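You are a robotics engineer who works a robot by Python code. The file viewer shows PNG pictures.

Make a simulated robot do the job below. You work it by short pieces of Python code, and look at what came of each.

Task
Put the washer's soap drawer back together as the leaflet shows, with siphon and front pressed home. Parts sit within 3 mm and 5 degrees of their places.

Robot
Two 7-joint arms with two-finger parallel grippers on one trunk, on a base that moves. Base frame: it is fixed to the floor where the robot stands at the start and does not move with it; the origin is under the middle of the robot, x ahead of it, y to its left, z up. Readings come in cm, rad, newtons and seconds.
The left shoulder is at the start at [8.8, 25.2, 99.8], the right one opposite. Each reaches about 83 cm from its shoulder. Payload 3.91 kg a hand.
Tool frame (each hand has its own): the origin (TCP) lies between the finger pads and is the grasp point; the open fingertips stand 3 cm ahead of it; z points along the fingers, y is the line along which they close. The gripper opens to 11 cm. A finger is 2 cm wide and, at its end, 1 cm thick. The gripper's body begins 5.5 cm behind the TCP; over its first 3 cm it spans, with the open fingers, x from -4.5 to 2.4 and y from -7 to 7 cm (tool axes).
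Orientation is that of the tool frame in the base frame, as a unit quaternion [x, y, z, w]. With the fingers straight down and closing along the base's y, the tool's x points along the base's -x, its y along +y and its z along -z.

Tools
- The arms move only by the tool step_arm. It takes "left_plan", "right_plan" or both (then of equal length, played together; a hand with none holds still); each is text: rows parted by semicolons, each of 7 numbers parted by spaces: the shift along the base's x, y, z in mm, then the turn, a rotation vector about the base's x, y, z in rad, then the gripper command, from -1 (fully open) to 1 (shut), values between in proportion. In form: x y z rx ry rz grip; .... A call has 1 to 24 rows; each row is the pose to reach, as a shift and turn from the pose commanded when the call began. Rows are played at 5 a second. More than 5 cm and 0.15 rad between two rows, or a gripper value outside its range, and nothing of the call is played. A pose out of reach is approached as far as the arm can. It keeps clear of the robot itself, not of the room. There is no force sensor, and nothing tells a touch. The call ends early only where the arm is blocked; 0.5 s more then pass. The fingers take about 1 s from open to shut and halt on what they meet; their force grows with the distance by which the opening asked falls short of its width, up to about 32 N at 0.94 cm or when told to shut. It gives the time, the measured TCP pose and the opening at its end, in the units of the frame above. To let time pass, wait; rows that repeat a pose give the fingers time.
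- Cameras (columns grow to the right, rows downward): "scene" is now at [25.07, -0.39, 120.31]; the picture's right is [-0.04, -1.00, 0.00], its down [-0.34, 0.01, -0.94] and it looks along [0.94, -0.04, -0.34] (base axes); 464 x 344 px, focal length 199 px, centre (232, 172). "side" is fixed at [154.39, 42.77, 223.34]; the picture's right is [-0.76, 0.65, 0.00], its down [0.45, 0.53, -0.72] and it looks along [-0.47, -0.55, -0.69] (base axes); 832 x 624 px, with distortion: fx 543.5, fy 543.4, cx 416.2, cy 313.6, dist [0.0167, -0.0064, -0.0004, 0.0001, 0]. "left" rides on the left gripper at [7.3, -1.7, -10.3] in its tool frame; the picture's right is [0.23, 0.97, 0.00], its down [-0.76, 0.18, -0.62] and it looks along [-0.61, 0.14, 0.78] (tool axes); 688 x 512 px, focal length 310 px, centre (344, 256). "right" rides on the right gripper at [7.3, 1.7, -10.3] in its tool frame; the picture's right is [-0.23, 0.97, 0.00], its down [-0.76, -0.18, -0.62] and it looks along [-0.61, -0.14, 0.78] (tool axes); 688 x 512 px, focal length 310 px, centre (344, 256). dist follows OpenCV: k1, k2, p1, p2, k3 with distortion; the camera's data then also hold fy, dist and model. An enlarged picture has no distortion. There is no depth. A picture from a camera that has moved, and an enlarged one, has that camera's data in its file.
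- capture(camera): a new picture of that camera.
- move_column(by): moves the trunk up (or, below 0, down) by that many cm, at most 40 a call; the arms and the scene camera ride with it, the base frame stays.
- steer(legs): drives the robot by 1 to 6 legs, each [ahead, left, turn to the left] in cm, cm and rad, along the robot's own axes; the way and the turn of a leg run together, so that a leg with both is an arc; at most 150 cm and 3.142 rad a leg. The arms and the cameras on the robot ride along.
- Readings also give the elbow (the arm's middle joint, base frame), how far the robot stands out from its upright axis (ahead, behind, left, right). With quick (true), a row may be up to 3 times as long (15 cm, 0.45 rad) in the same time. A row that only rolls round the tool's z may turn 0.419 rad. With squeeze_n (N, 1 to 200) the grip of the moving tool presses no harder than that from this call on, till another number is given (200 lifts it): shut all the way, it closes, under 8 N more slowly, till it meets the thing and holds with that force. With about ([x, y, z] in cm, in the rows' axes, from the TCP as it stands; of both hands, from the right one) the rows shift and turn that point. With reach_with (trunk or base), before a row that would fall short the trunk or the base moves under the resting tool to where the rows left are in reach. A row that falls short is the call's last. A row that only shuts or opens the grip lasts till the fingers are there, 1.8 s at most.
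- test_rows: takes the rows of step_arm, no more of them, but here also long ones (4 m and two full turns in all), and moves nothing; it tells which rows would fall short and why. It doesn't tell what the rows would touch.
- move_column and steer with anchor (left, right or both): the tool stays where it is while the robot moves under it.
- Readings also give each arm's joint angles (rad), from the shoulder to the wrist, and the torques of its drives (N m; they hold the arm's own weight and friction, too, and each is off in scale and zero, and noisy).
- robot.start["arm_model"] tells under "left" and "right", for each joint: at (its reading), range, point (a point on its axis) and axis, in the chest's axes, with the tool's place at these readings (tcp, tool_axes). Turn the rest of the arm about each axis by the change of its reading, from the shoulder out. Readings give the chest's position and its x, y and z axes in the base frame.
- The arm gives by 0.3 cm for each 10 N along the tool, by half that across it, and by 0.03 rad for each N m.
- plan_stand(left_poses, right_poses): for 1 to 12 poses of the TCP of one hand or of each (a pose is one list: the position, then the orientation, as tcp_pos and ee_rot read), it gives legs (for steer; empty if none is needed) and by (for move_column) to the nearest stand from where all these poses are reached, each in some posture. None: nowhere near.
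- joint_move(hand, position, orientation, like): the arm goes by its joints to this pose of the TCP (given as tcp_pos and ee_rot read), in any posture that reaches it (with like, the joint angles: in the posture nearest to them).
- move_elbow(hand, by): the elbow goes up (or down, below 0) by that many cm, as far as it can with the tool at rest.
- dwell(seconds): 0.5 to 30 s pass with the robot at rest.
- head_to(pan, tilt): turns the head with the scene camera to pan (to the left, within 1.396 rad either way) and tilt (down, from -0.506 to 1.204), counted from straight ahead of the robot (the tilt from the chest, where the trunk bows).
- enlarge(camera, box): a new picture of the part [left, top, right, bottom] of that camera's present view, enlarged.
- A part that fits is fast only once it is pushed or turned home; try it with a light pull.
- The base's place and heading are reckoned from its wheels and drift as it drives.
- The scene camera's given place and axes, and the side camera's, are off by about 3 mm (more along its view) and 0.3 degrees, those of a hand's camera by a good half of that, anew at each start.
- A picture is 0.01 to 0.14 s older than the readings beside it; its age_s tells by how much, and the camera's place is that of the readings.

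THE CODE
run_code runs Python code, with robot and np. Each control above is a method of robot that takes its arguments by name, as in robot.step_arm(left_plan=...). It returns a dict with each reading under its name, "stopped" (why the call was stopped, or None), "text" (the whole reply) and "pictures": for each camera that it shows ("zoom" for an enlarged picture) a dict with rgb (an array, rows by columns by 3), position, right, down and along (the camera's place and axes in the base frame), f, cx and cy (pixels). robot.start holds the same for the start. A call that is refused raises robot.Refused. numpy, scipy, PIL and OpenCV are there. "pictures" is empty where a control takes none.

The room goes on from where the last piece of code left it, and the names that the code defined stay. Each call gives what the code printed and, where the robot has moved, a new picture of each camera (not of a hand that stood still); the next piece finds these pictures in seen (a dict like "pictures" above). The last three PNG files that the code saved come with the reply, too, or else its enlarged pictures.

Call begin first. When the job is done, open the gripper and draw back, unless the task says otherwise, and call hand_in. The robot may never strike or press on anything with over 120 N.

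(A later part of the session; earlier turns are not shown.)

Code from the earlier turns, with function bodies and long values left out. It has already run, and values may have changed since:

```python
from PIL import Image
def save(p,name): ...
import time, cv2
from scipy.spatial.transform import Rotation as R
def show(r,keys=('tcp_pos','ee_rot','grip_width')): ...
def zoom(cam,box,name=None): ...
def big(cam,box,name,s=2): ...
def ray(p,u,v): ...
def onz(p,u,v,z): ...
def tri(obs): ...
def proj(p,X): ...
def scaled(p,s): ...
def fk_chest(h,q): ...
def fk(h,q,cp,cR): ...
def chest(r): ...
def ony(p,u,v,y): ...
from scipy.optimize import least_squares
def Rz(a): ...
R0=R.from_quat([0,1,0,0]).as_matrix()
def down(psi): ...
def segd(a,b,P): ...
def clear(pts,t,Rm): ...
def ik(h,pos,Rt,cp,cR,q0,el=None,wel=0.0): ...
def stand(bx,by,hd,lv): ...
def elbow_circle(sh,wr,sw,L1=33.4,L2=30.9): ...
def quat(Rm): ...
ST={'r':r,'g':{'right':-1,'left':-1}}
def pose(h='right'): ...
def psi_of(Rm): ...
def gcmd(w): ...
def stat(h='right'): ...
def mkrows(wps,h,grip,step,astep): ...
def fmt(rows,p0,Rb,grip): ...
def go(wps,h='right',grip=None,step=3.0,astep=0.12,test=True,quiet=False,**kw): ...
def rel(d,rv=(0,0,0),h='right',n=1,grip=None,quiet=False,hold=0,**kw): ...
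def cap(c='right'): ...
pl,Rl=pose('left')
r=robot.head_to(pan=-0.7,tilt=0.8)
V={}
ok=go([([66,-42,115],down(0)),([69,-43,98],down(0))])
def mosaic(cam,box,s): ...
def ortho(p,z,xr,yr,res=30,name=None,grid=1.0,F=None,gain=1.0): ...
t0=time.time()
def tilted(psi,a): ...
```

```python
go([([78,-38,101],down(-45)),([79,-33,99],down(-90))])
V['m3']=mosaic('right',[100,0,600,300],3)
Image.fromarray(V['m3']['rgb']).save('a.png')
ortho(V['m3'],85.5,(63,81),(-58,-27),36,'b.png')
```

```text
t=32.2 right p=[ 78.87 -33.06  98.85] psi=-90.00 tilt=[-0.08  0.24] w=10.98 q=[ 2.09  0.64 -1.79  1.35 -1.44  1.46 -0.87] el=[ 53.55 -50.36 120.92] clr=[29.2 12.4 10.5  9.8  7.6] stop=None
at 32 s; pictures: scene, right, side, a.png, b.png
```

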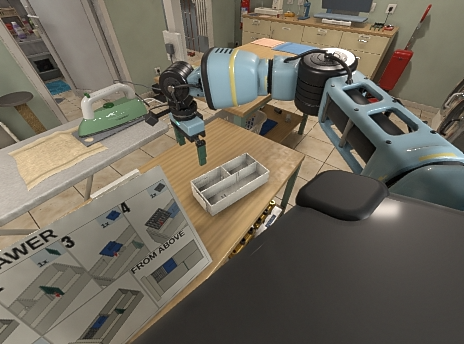

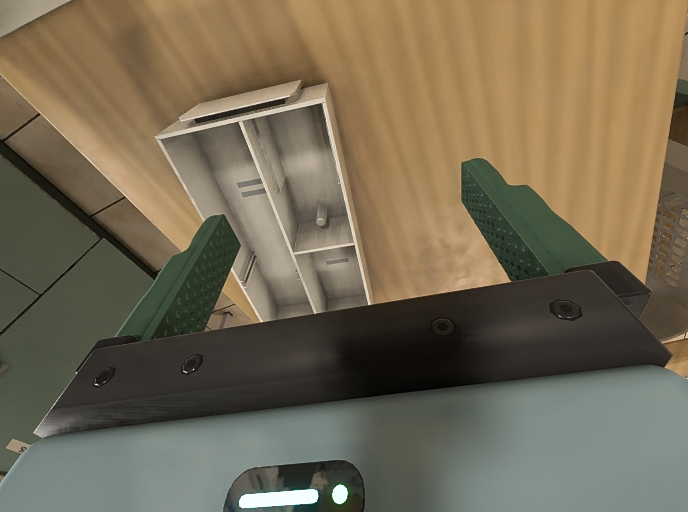

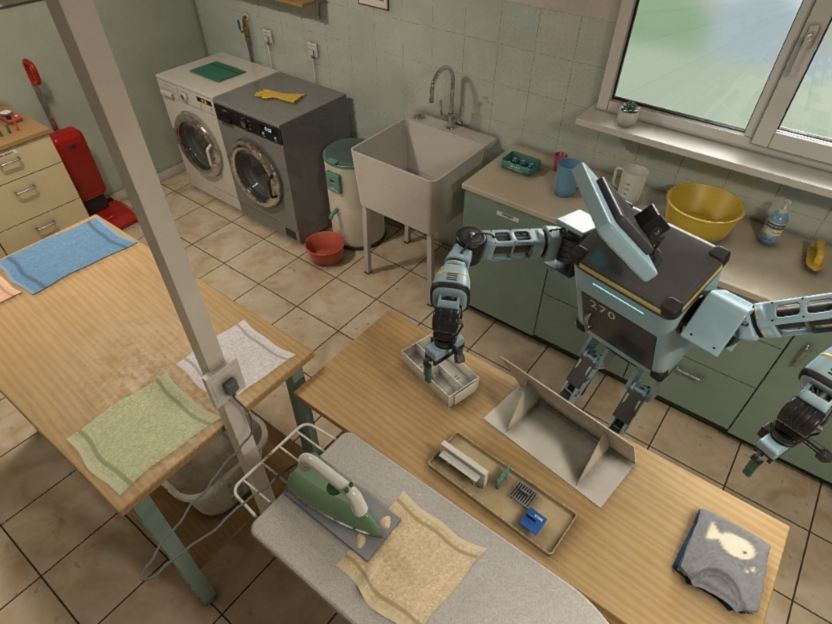

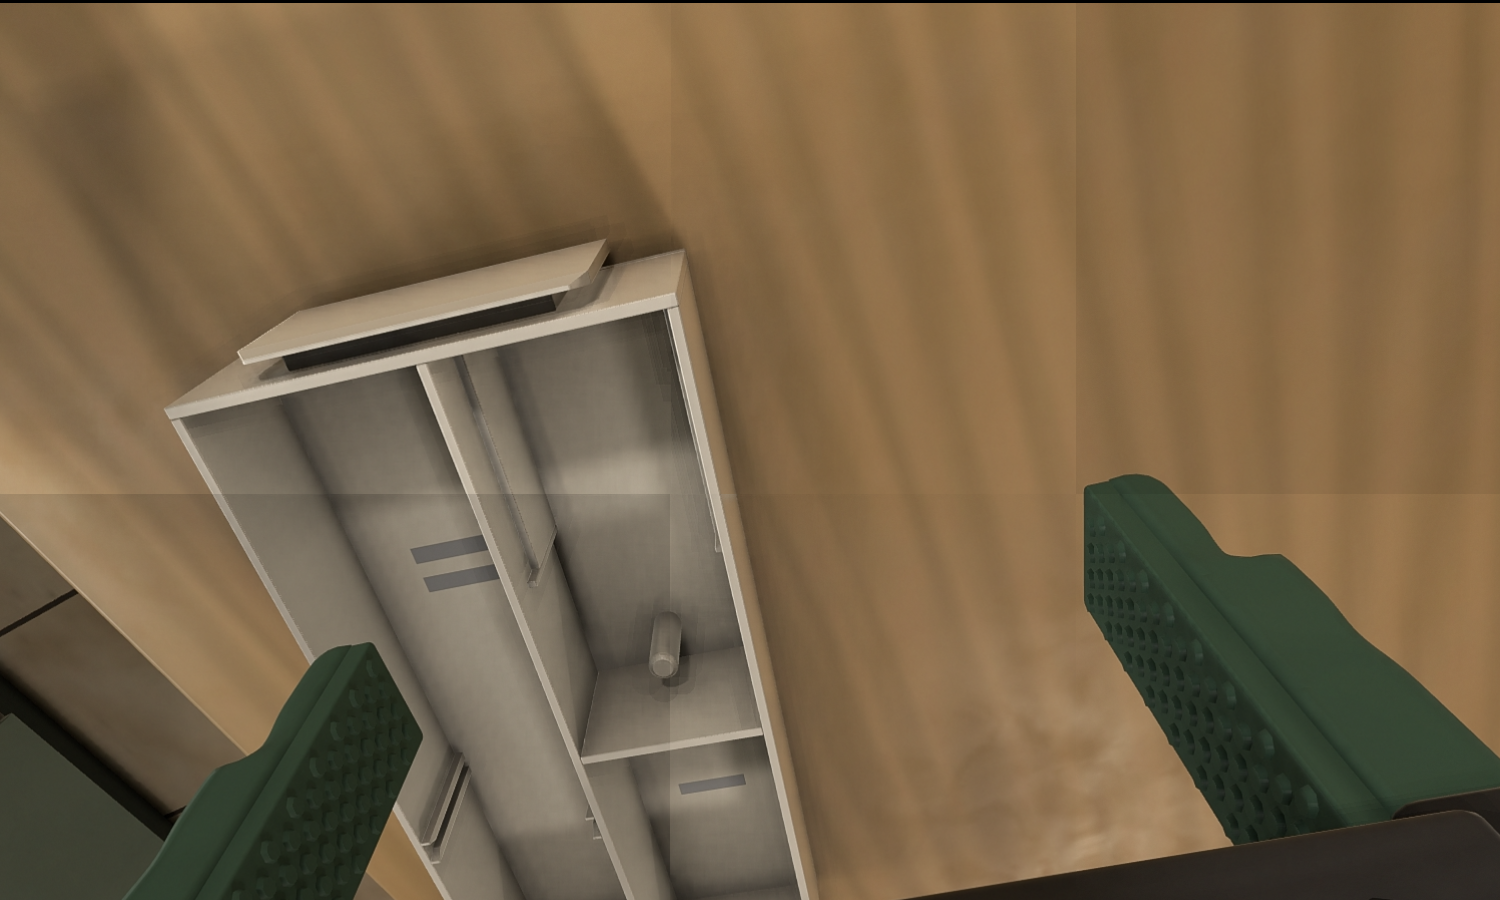

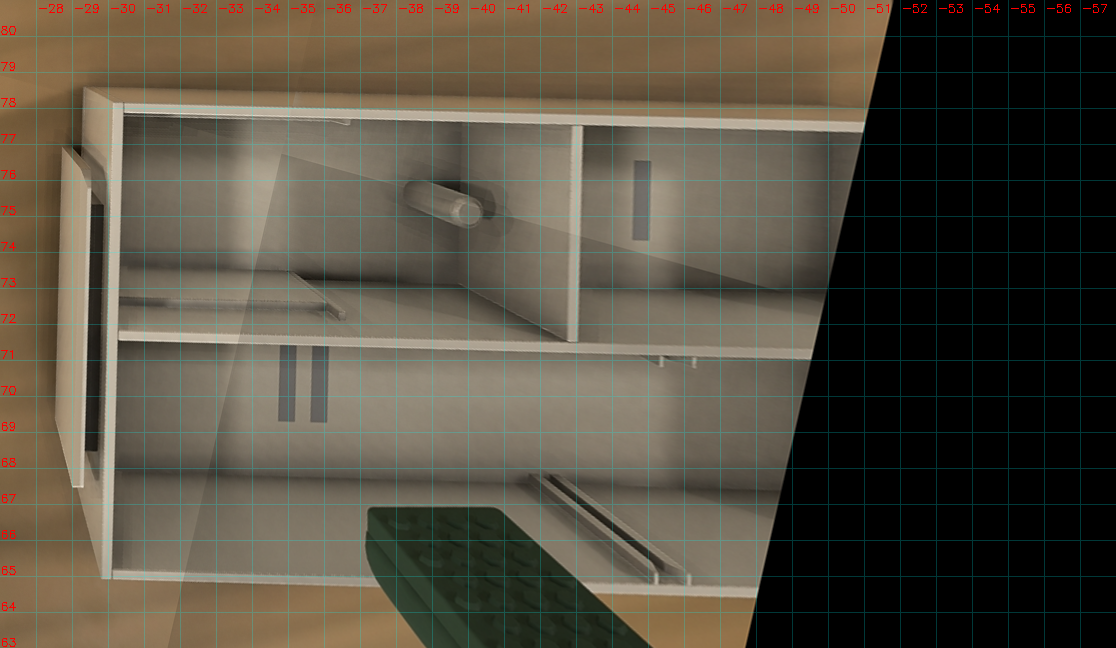

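```python
go([([76,-42,100],down(-135)),([75,-42,99],down(-180))])
V['m4']=mosaic('right',[120,10,560,290],3)
ortho(V['m4'],85.5,(63,81),(-58,-27),36,'a.png')
go([([71,-40,100],down(-215)),([71,-42,99],down(-260))])
V['m5']=mosaic('right',[200,0,500,310],3)
ortho(V['m5'],85.5,(63,81),(-58,-27),36,'b.png')
```

```text
t=35.6 right p=[ 74.97 -42.01  99.18] psi=-179.89 tilt=[-0.23  0.23] w=10.98 q=[ 2.2   0.89 -1.9   1.52 -1.42  1.43  0.61] el=[ 48.12 -57.04 122.25] clr=[35.3 19.6 16.8 14.  21.3] stop=None
t=38.7 right p=[ 70.98 -41.86  98.87] psi=100.14 tilt=[-0.16 -0.01] w=10.98 q=[ 2.2   0.99 -1.92  1.71 -1.46  1.42  2.09] el=[ 45.45 -58.85 122.08] clr=[36.8 20.3 16.  17.9 24.9] stop=None
at 39 s; pictures: scene, right, side, a.png, b.png
```

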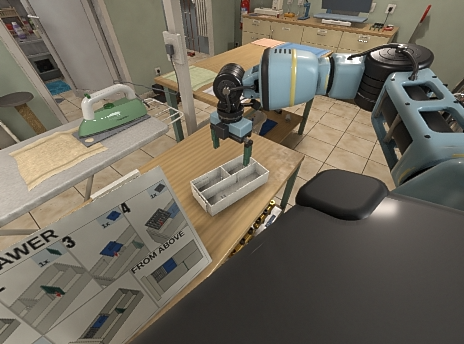

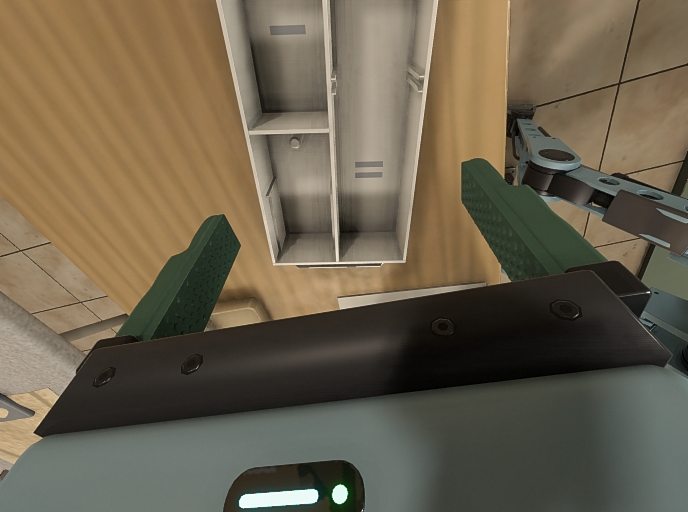

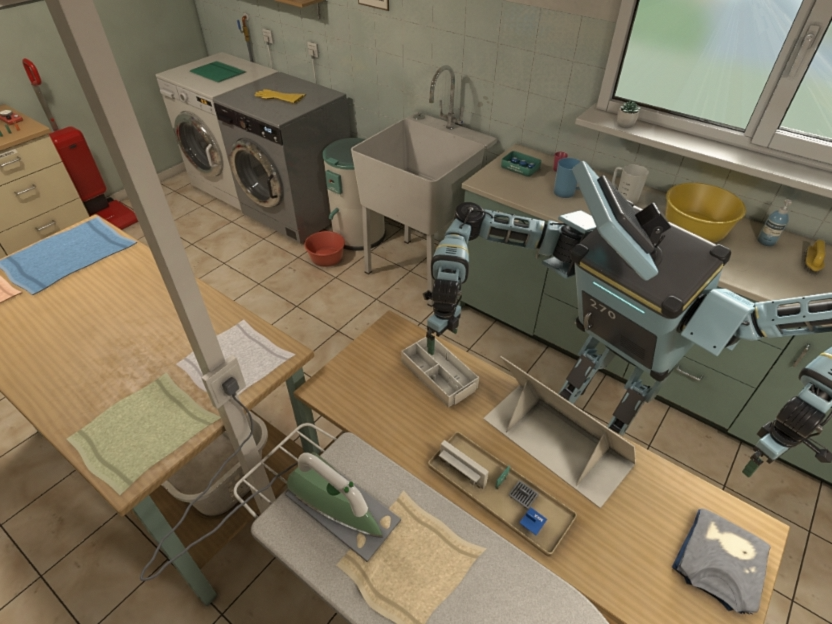

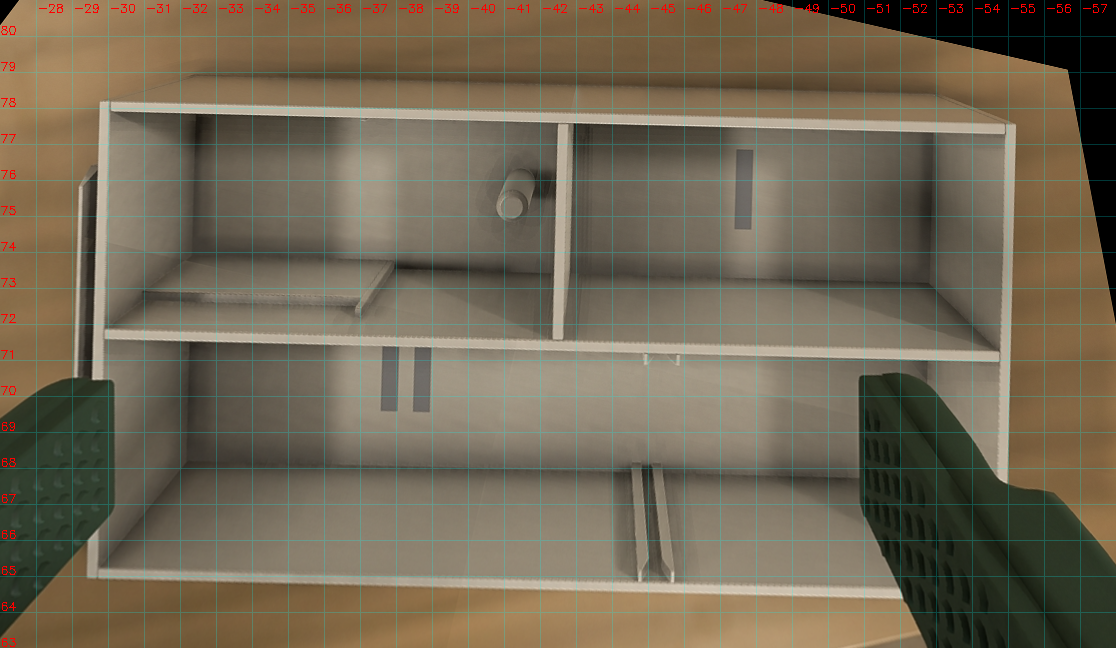

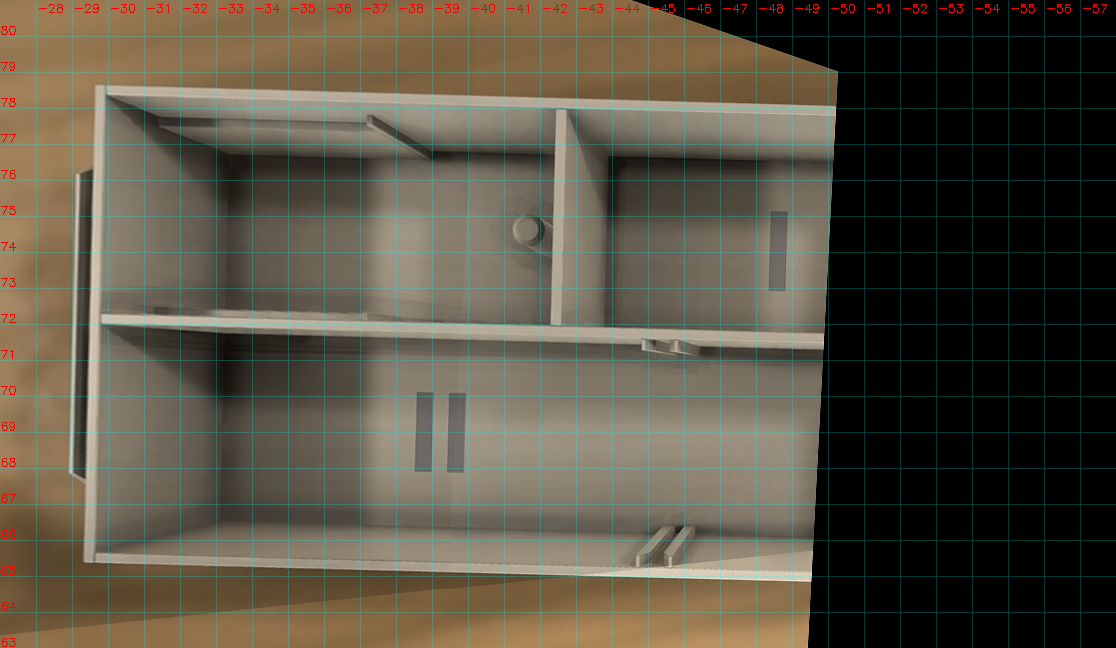

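```python
def o2px(p,u,v,z=85.5,xr=(63,81),yr=(-58,-27),res=36):
    return proj(p,[xr[1]-v/res,yr[1]-u/res,z])
OB={'m1':dict(NF=(102,564),NB=(1016,589),FB=(1031,113),CF=(577,111),CM=(571,327),MF=(120,320),MB=(1013,345),a1=(380,451),a2=(377,530),b1=(428,452),b2=(425,531),i1=(730,271),i2=(747,272),tube=(517,258)),
'm2':dict(NF=(100,565),NB=(1011,589),CF=(574,114),CM=(568,328),MF=(117,323),MB=(1008,346),a1=(369,394),a2=(366,476),b1=(418,395),b2=(416,477),i1=(731,209),i2=(748,209),tube=(512,231)),
'm3':dict(FF=(113,103),NF=(101,578),CF=(578,126),CM=(572,341),MF=(119,335),a2=(278,422),b2=(326,423),i1=(634,160),i2=(651,161),tube=(470,211)),
'm4':dict(FF=(100,101),NF=(87,578),FB=(1015,125),CF=(564,123),CM=(558,339),MF=(106,334),MB=(999,356),a2=(381,411),b2=(430,412),i1=(736,149),i2=(753,150),tube=(511,207)),
'm5':dict(FF=(96,85),NF=(84,562),CF=(561,110),CM=(556,324),MF=(101,319),a1=(417,392),a2=(415,471),b1=(465,393),b2=(463,473),i1=(771,211),i2=(787,212),tube=(526,230))}
obs={k:{n:o2px(V[k],*uv) for n,uv in d.items()} for k,d in OB.items()}
def camR(p): return np.array([p['right'],p['down'],p['along']],float).T
for k in OB:
    t,Rm=V[k]['tcp'];print(k,Rm.T@(V[k]['position']-t),np.round(R.from_matrix(Rm.T@camR(V[k])).as_rotvec(),4).tolist())
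def adj(p,he,dv=np.zeros(6)):
    q=dict(p);C=camR(p)
    pos=np.array(p['position'])+C@he[:3]+dv[:3];C=R.from_rotvec(dv[3:]).as_matrix()@C@R.from_rotvec(he[3:]).as_matrix()
    q['position']=pos;q['right'],q['down'],q['along']=C.T;return q
names=sorted({n for d in OB.values() for n in d});ks=list(OB)
X0=np.array([tri([(V[k],*obs[k][n]) for k in ks if n in obs[k]])[0] for n in names])
def f(x):
    he=x[:6];dv=x[6:6+6*len(ks)].reshape(-1,6);X=x[6+6*len(ks):].reshape(-1,3);e=[he[:3]/.2,he[3:]/.004,(dv[:,:3]/.04).ravel(),(dv[:,3:]/.0015).ravel()]
    for i,k in enumerate(ks):
        q=adj(V[k],he,dv[i])
        for n,uv in obs[k].items(): e.append((proj(q,X[names.index(n)])-uv)/1.0)
    return np.concatenate(e)
s=least_squares(f,np.r_[np.zeros(6+6*len(ks)),X0.ravel()])
HE=s.x[:6];DV=s.x[6:6+6*len(ks)].reshape(-1,6);XX=dict(zip(names,s.x[6+6*len(ks):].reshape(-1,3)))
cov=np.linalg.inv(s.jac.T@s.jac)
print('HE',HE[:3],np.degrees(HE[3:]),'sd',np.sqrt(np.diag(cov))[:3],'rms',np.sqrt(np.mean(s.fun[36:]**2)));print(DV[:,:3],np.degrees(DV[:,3:]))
for n in names: print(n,XX[n])
print(np.linalg.norm(XX['NF']-XX['NB']),np.linalg.norm(XX['NF']-XX['FF']))
```

```text
m1 [  7.35   1.7  -10.5 ] [-0.4786, -0.6041, 1.7232]
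m2 [  7.49   1.63 -10.4 ] [-0.4806, -0.6028, 1.7219]
m3 [  7.42   1.71 -10.54] [-0.4807, -0.6028, 1.7222]
m4 [  7.13   1.74 -10.44] [-0.4796, -0.6003, 1.7211]
m5 [  7.34   1.84 -10.55] [-0.4772, -0.6015, 1.724]
HE [ 0.12 -0.01 -0.06] [0.22 0.04 0.05] sd [0.06 0.1  0.14] rms 0.39512967886746964
[[ 0.01  0.02 -0.  ]
 [ 0.01 -0.02  0.01]
 [ 0.   -0.01 -0.01]
 [ 0.    0.02  0.01]
 [-0.02 -0.02 -0.  ]] [[ 0.04 -0.02  0.05]
 [-0.05  0.    0.01]
 [ 0.01 -0.01 -0.02]
 [ 0.03 -0.02 -0.05]
 [-0.03  0.05  0.02]]
CF [ 77.71 -42.8   85.66]
CM [ 71.78 -42.64  85.65]
FB [ 77.65 -55.29  85.65]
FF [ 78.35 -30.01  85.67]
MB [ 71.28 -54.82  85.64]
MF [ 71.94 -30.17  85.69]
NB [ 64.55 -54.91  85.64]
NF [ 65.23 -29.67  85.66]
a1 [ 69.84 -36.54  80.54]
a2 [ 67.16 -36.46  80.56]
b1 [ 69.8  -38.16  80.55]
b2 [ 67.12 -38.08  80.55]
i1 [ 75.9  -48.39  80.53]
i2 [ 75.87 -48.94  80.56]
tube [ 74.8  -41.14  83.48]
25.256815788688158 13.121196589252667
at 39 s; pictures: none, as the robot has not moved
```

```python
for i,k in enumerate(ks): V[k+'a']=adj(V[k],HE,DV[i])
cen=(XX['NF']+XX['FB']+XX['FF']+XX['NB'])/4
d=(XX['NF']-XX['NB']+XX['FF']-XX['FB']);th=np.degrees(np.arctan2(-d[0],d[1]))
D0=(cen,Rz(th));print(cen,th)
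for n in names: print(n,D0[1].T@(XX[n]-cen))
r=robot.dwell(seconds=1);ST['r']=r;stat();p=cap();t,Rm=pose();print(Rm.T@(p['position']-t))
def sheet(ims,name,cols=None):
    cols=cols or len(ims);h=max(i.shape[0] for i in ims);w=max(i.shape[1] for i in ims)
    rows=int(np.ceil(len(ims)/cols));o=np.zeros((rows*(h+4),cols*(w+4),3),np.uint8)
    for k,i in enumerate(ims): o[(k//cols)*(h+4):(k//cols)*(h+4)+i.shape[0],(k%cols)*(w+4):(k%cols)*(w+4)+i.shape[1]]=i
    Image.fromarray(o).save(name)
sheet([ortho(V[k+'a'],0,(-7,1),(-4.5,-1),90,F=D0,grid=.5,gain=1.2) for k in('m2','m4','m5','m3')],'a.png')
def plane(p,o,eu,ev,ur,vr,res,F=None,grid=1.0,gain=1.0):
    """picture of the plane o+u*eu+v*ev, u to the right, v up"""
    us=ur[0]+(np.arange(int((ur[1]-ur[0])*res))+.5)/res;vs=vr[1]-(np.arange(int((vr[1]-vr[0])*res))+.5)/res
    Vv,U=np.meshgrid(vs,us,indexing='ij');P=np.array(o)+U[...,None]*np.array(eu)+Vv[...,None]*np.array(ev)
    if F is not None: P=P@F[1].T+F[0]
    uv=(proj(p,P)-0.5).astype(np.float32)
    im=np.clip(cv2.remap(p['rgb'].astype(np.uint8),uv[...,0],uv[...,1],cv2.INTER_CUBIC)*float(gain),0,255).astype(np.uint8)
    if grid:
        ov=im.copy()
        for v in np.arange(np.ceil(vr[0]/grid)*grid,vr[1],grid):
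            j=int((vr[1]-v)*res);cv2.line(ov,(0,j),(im.shape[1],j),(0,255,255),1)
            for I in(im,ov):cv2.putText(I,f'{v:g}',(0,j-2),0,.4,(255,0,0),1)
        for u in np.arange(np.ceil(ur[0]/grid)*grid,ur[1],grid):
            j=int((u-ur[0])*res);cv2.line(ov,(j,0),(j,im.shape[0]),(0,255,255),1)
            for I in(im,ov):cv2.putText(I,f'{u:g}',(j+1,12),0,.4,(255,0,0),1)
        im=cv2.addWeighted(im,.78,ov,.22,0)
    return im
sheet([plane(V['m4a'],[0.3,0,0],[0,1,0],[0,0,1],(-1,13),(-6,.5),70,D0,gain=1.3),plane(V['m1a'],[6.3,0,0],[0,1,0],[0,0,1],(-1,13),(-6,.5),70,D0,gain=1.3)],'b.png',1)
sheet([ortho(V[k+'a'],-1,(-7,7),(11,15),60,F=D0,grid=.5,gain=1.2) for k in('m1','m2','m3','m4','m5')],'c.png')
```

```text
[ 71.44 -42.47  85.65] -1.5675001557835049
CF [ 6.27 -0.16  0.  ]
CM [ 0.34 -0.16 -0.  ]
FB [  6.55 -12.64  -0.01]
FF [ 6.56 12.64  0.02]
MB [  0.17 -12.35  -0.01]
MF [ 0.16 12.3   0.03]
NB [ -6.55 -12.63  -0.02]
NF [-6.56 12.63  0.01]
a1 [-1.77  5.88 -5.12]
a2 [-4.45  5.89 -5.1 ]
b1 [-1.76  4.27 -5.1 ]
b2 [-4.45  4.27 -5.1 ]
i1 [ 4.62 -5.79 -5.12]
i2 [ 4.6  -6.34 -5.1 ]
tube [ 3.31  1.42 -2.18]
t=39.7 right p=[ 70.98 -41.87  98.91] psi=100.23 tilt=[-0.25  0.06] w=10.98 q=[ 2.2   0.99 -1.92  1.71 -1.46  1.42  2.09] el=[ 45.79 -59.38 122.11] clr=[36.8 20.4 16.  17.8 24.8] stop=None
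[  7.35   1.87 -10.54]
at 40 s; pictures: scene, side, a.png, b.png, c.png
```

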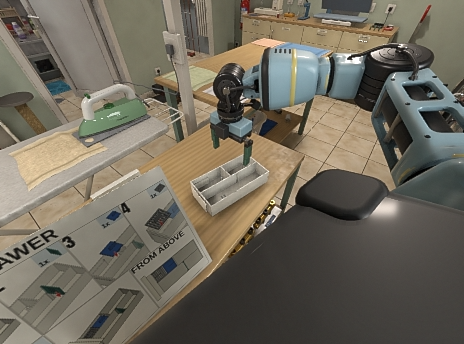

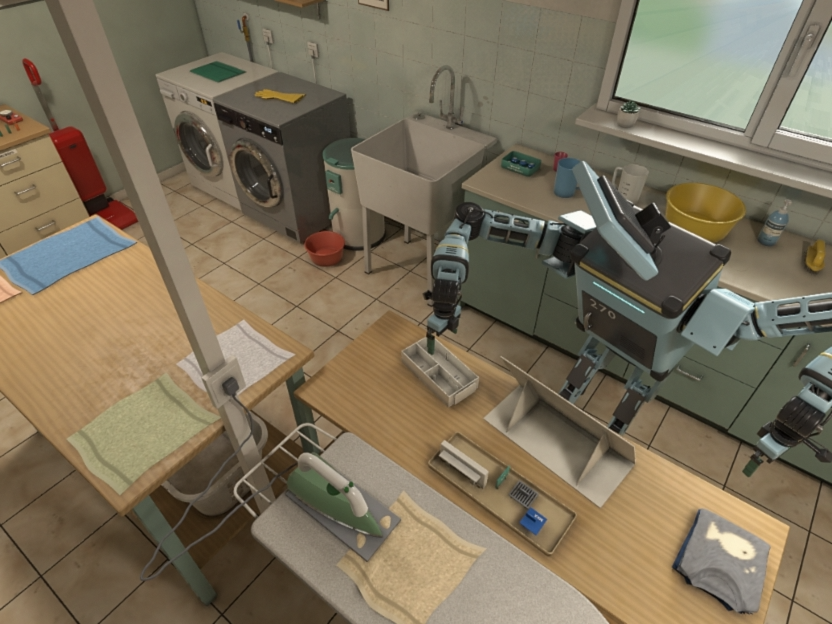

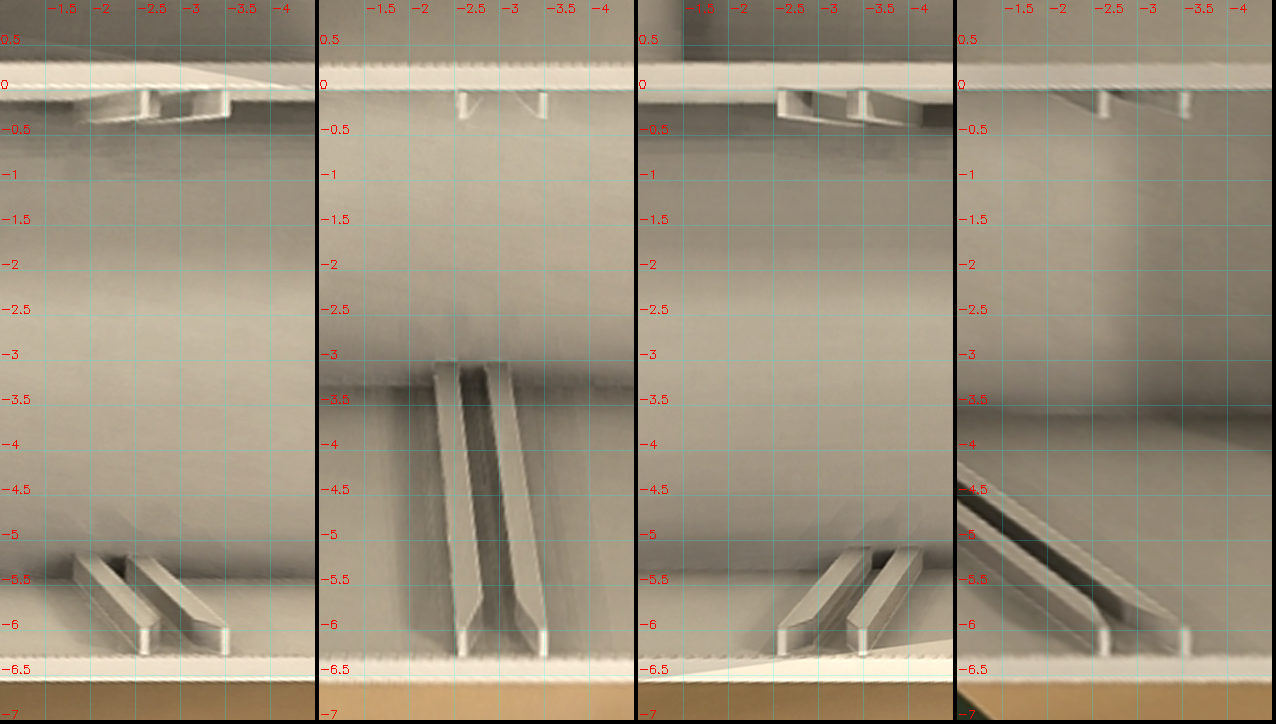

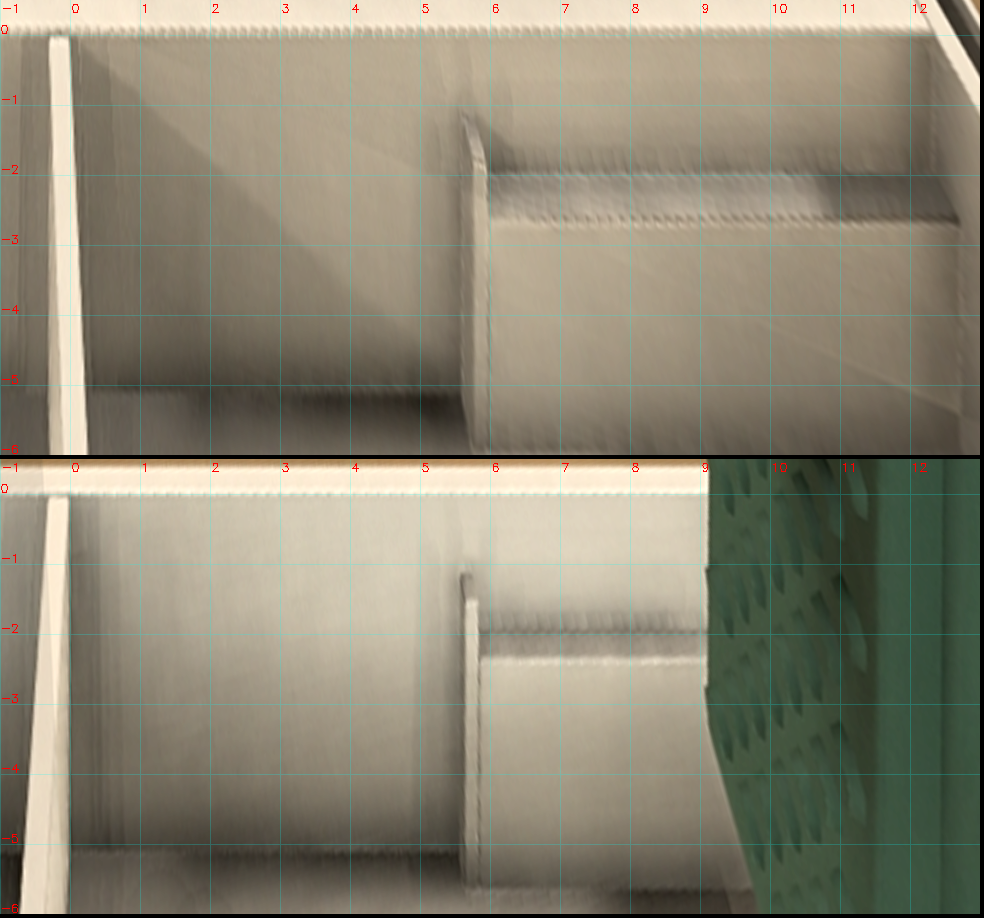

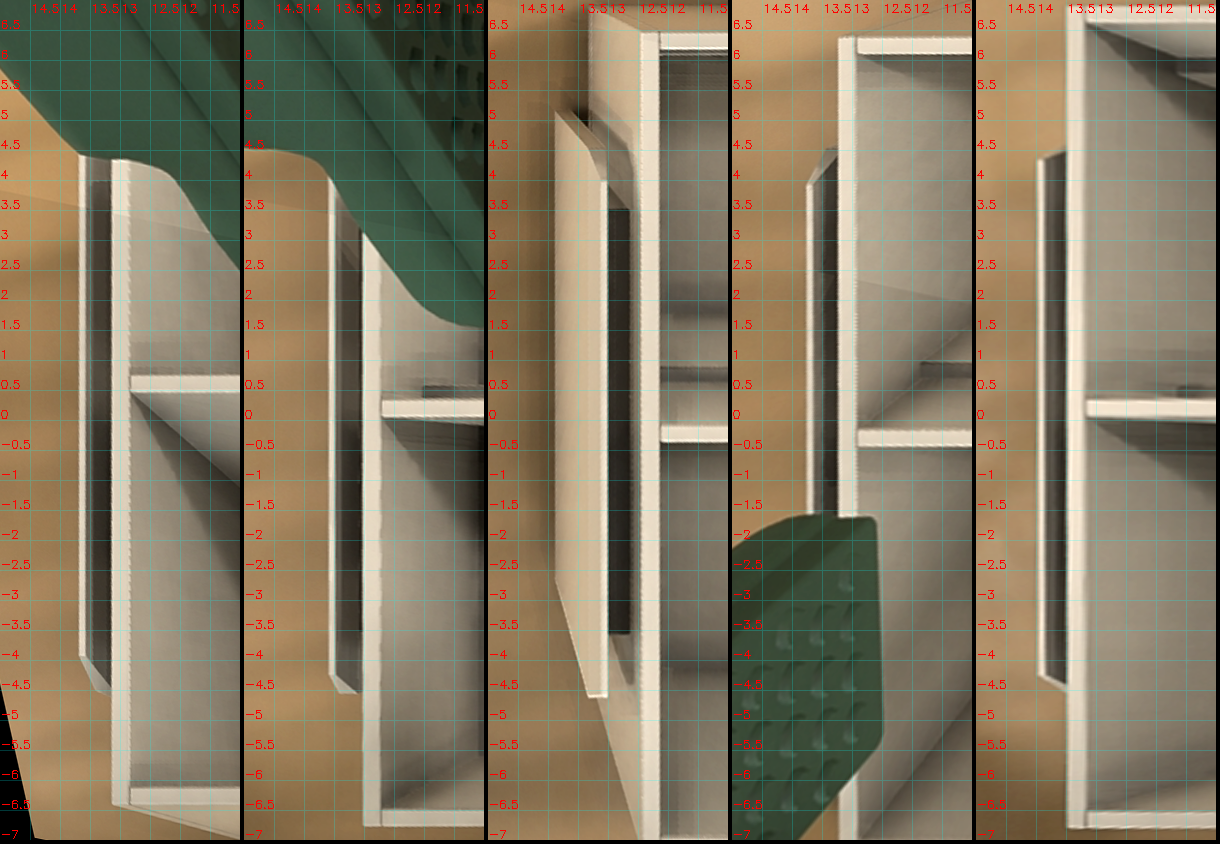

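```python
Ms=[V[k]['tcp'][1].T@camR(V[k]) for k in ks]
Cn=R.from_matrix(Ms).mean().as_matrix()   # given camera axes in the tool frame
cn=np.mean([V[k]['tcp'][1].T@(V[k]['position']-V[k]['tcp'][0]) for k in ks],0)
Ct=Cn@R.from_rotvec(HE[3:]).as_matrix();ct=cn+Cn@HE[:3];print(cn,ct)
def intool(p,c=None):
    q=dict(p);q['position']=ct if c is None else c;q['right'],q['down'],q['along']=Ct.T;return q
q=intool(V['m3'])
for uv,y in(((1085,487),5.49),((1085,605),5.49),((373,643),-5.49),((423,738),-5.49)): print(ony(q,*uv,y))
sheet([plane(q,[0,5.49,0],[1,0,0],[0,0,-1],(-2,2),(-4,2),90,grid=.5,gain=2),plane(q,[0,-5.49,0],[1,0,0],[0,0,-1],(-2,2),(-4,2),90,grid=.5,gain=2)],'a.png')
rel([0,0,0],grip=gcmd(1.0),hold=5)
P=mosaic('right',[250,150,450,300],3.4);q=intool(P);w=ST['r']['right_grip_width']
sheet([plane(q,[0,w/2,0],[1,0,0],[0,0,-1],(-2,2),(-4,2),90,grid=.5,gain=2),plane(q,[1,0,0],[0,1,0],[0,0,-1],(-3,3),(-4,2),90,grid=.5,gain=2)],'b.png')
```

```text
[  7.35   1.72 -10.49] [  7.37   1.85 -10.53]
[1.47 5.49 1.91]
[-0.39  5.49  1.9 ]
[ 1.16 -5.49  2.47]
[-0.76 -5.49  2.42]
t=41.8 right p=[ 70.98 -41.87  98.92] psi=99.82 tilt=[-0.32 -0.03] w=1.02 q=[ 2.2   0.99 -1.92  1.71 -1.46  1.42  2.1 ] el=[ 45.79 -59.38 122.11] clr=[36.8 20.3 16.  17.8 24.8] stop=None
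at 42 s; pictures: scene, right, side, a.png, b.png
```

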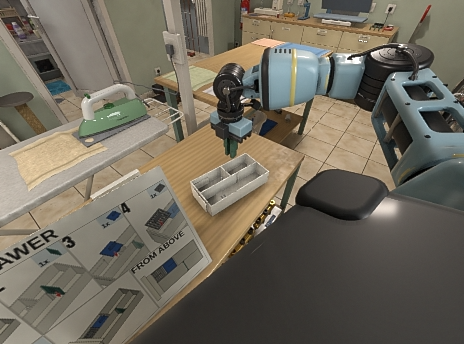

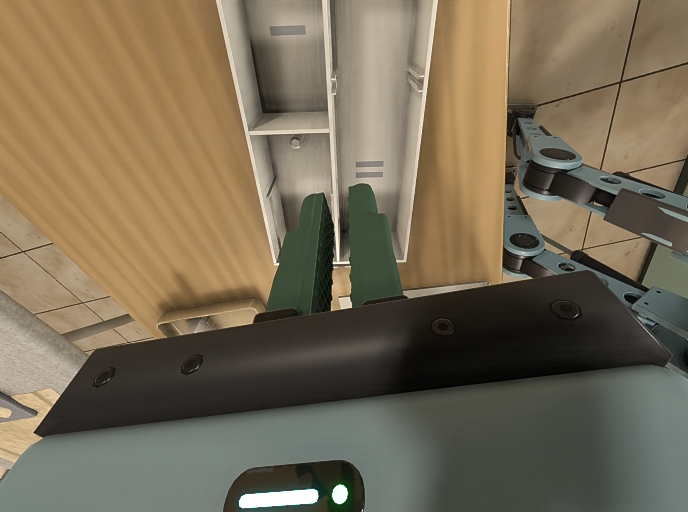

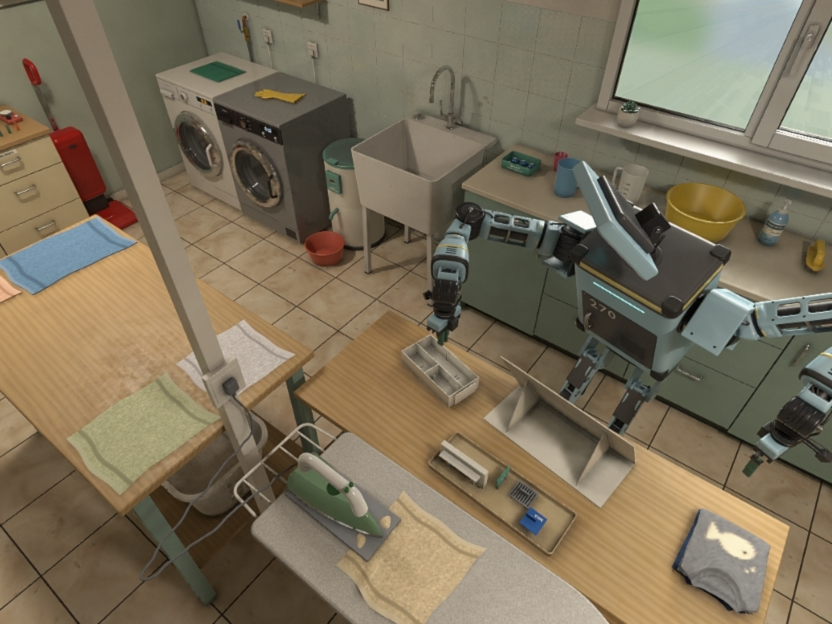

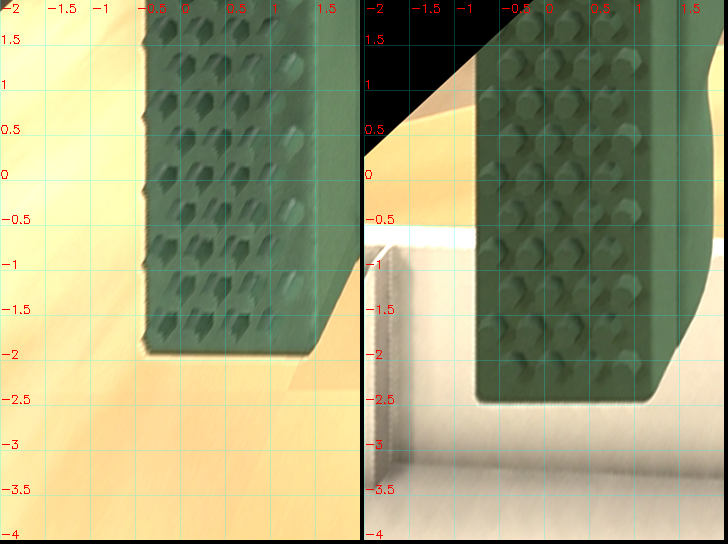

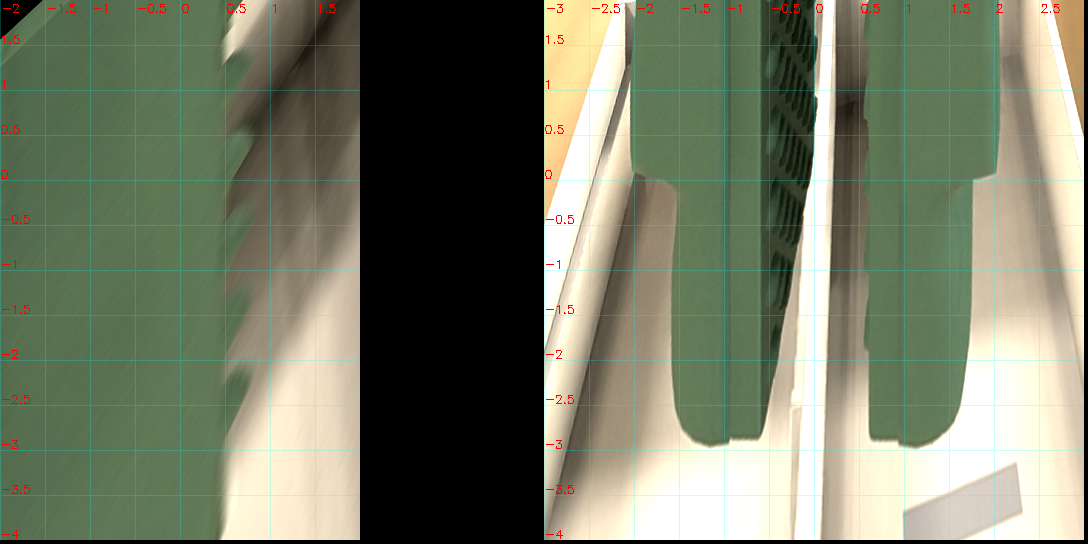

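```python
def capa(box=None,s=3):
    p=mosaic('right',box,s) if box else cap()
    return adj(p,HE)
def toolpose(p):
    Rm=camR(p)@Ct.T;return np.array(p['position'])-Rm@ct,Rm
go([([71,-42,99],down(180)),([71,-42,99],down(-90)),([70,-43,96],down(-1.6)),([68.2,-45.4,90.2],down(-1.6))],astep=0.14)
P=capa([250,100,450,250],3.4);t,Rm=toolpose(P);print(t,psi_of(Rm))
def zat(cam,X,half,s=None):
    p=cap(cam);u,v=proj(p,X);H,W=p['rgb'].shape[:2]
    return zoom(cam,[u-half,v-half*H/W,u+half,v+half*H/W])
A=scaled(zat('scene',[71,-43,86],45),2);B=zat('side',[71,-43,86],60)
def mark(p,pts,name=None,lines=(),gain=1.0,rad=4):
    im=np.clip(p['rgb']*float(gain),0,255).astype(np.uint8).copy()
    for X in pts:
        u,v=proj(p,X)-.5;cv2.circle(im,(int(u*16),int(v*16)),rad*16,(255,0,0),1,cv2.LINE_AA,4)
    for a,b in lines:
        a=proj(p,a)-.5;b=proj(p,b)-.5;cv2.line(im,tuple((a*16).astype(int).tolist()),tuple((b*16).astype(int).tolist()),(255,0,0),1,cv2.LINE_AA,4)
    if name: Image.fromarray(im).save(name)
    return im
pts=[XX[n] for n in('NF','NB','FF','FB','CM')]+[t+Rm@[x,y,2.95] for x in(-1,1) for y in(-.6,.6)]
mark(A,pts,'a.png');mark(B,pts,'b.png');mark(P,pts,'c.png')
```

```text
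TEST: right hand would fall short: row 24 (row 24: joint 3, 7 at its end (1 is at the shoulder); short by 0.2 cm and 2.025 rad; another posture of the arm reaches the last pose; with reach_with the robot looks for a place from which the rows are in reach)
[ 70.94 -41.96  98.89] 99.77947785618302
at 42 s; pictures: scene, side, a.png, b.png, c.png
```

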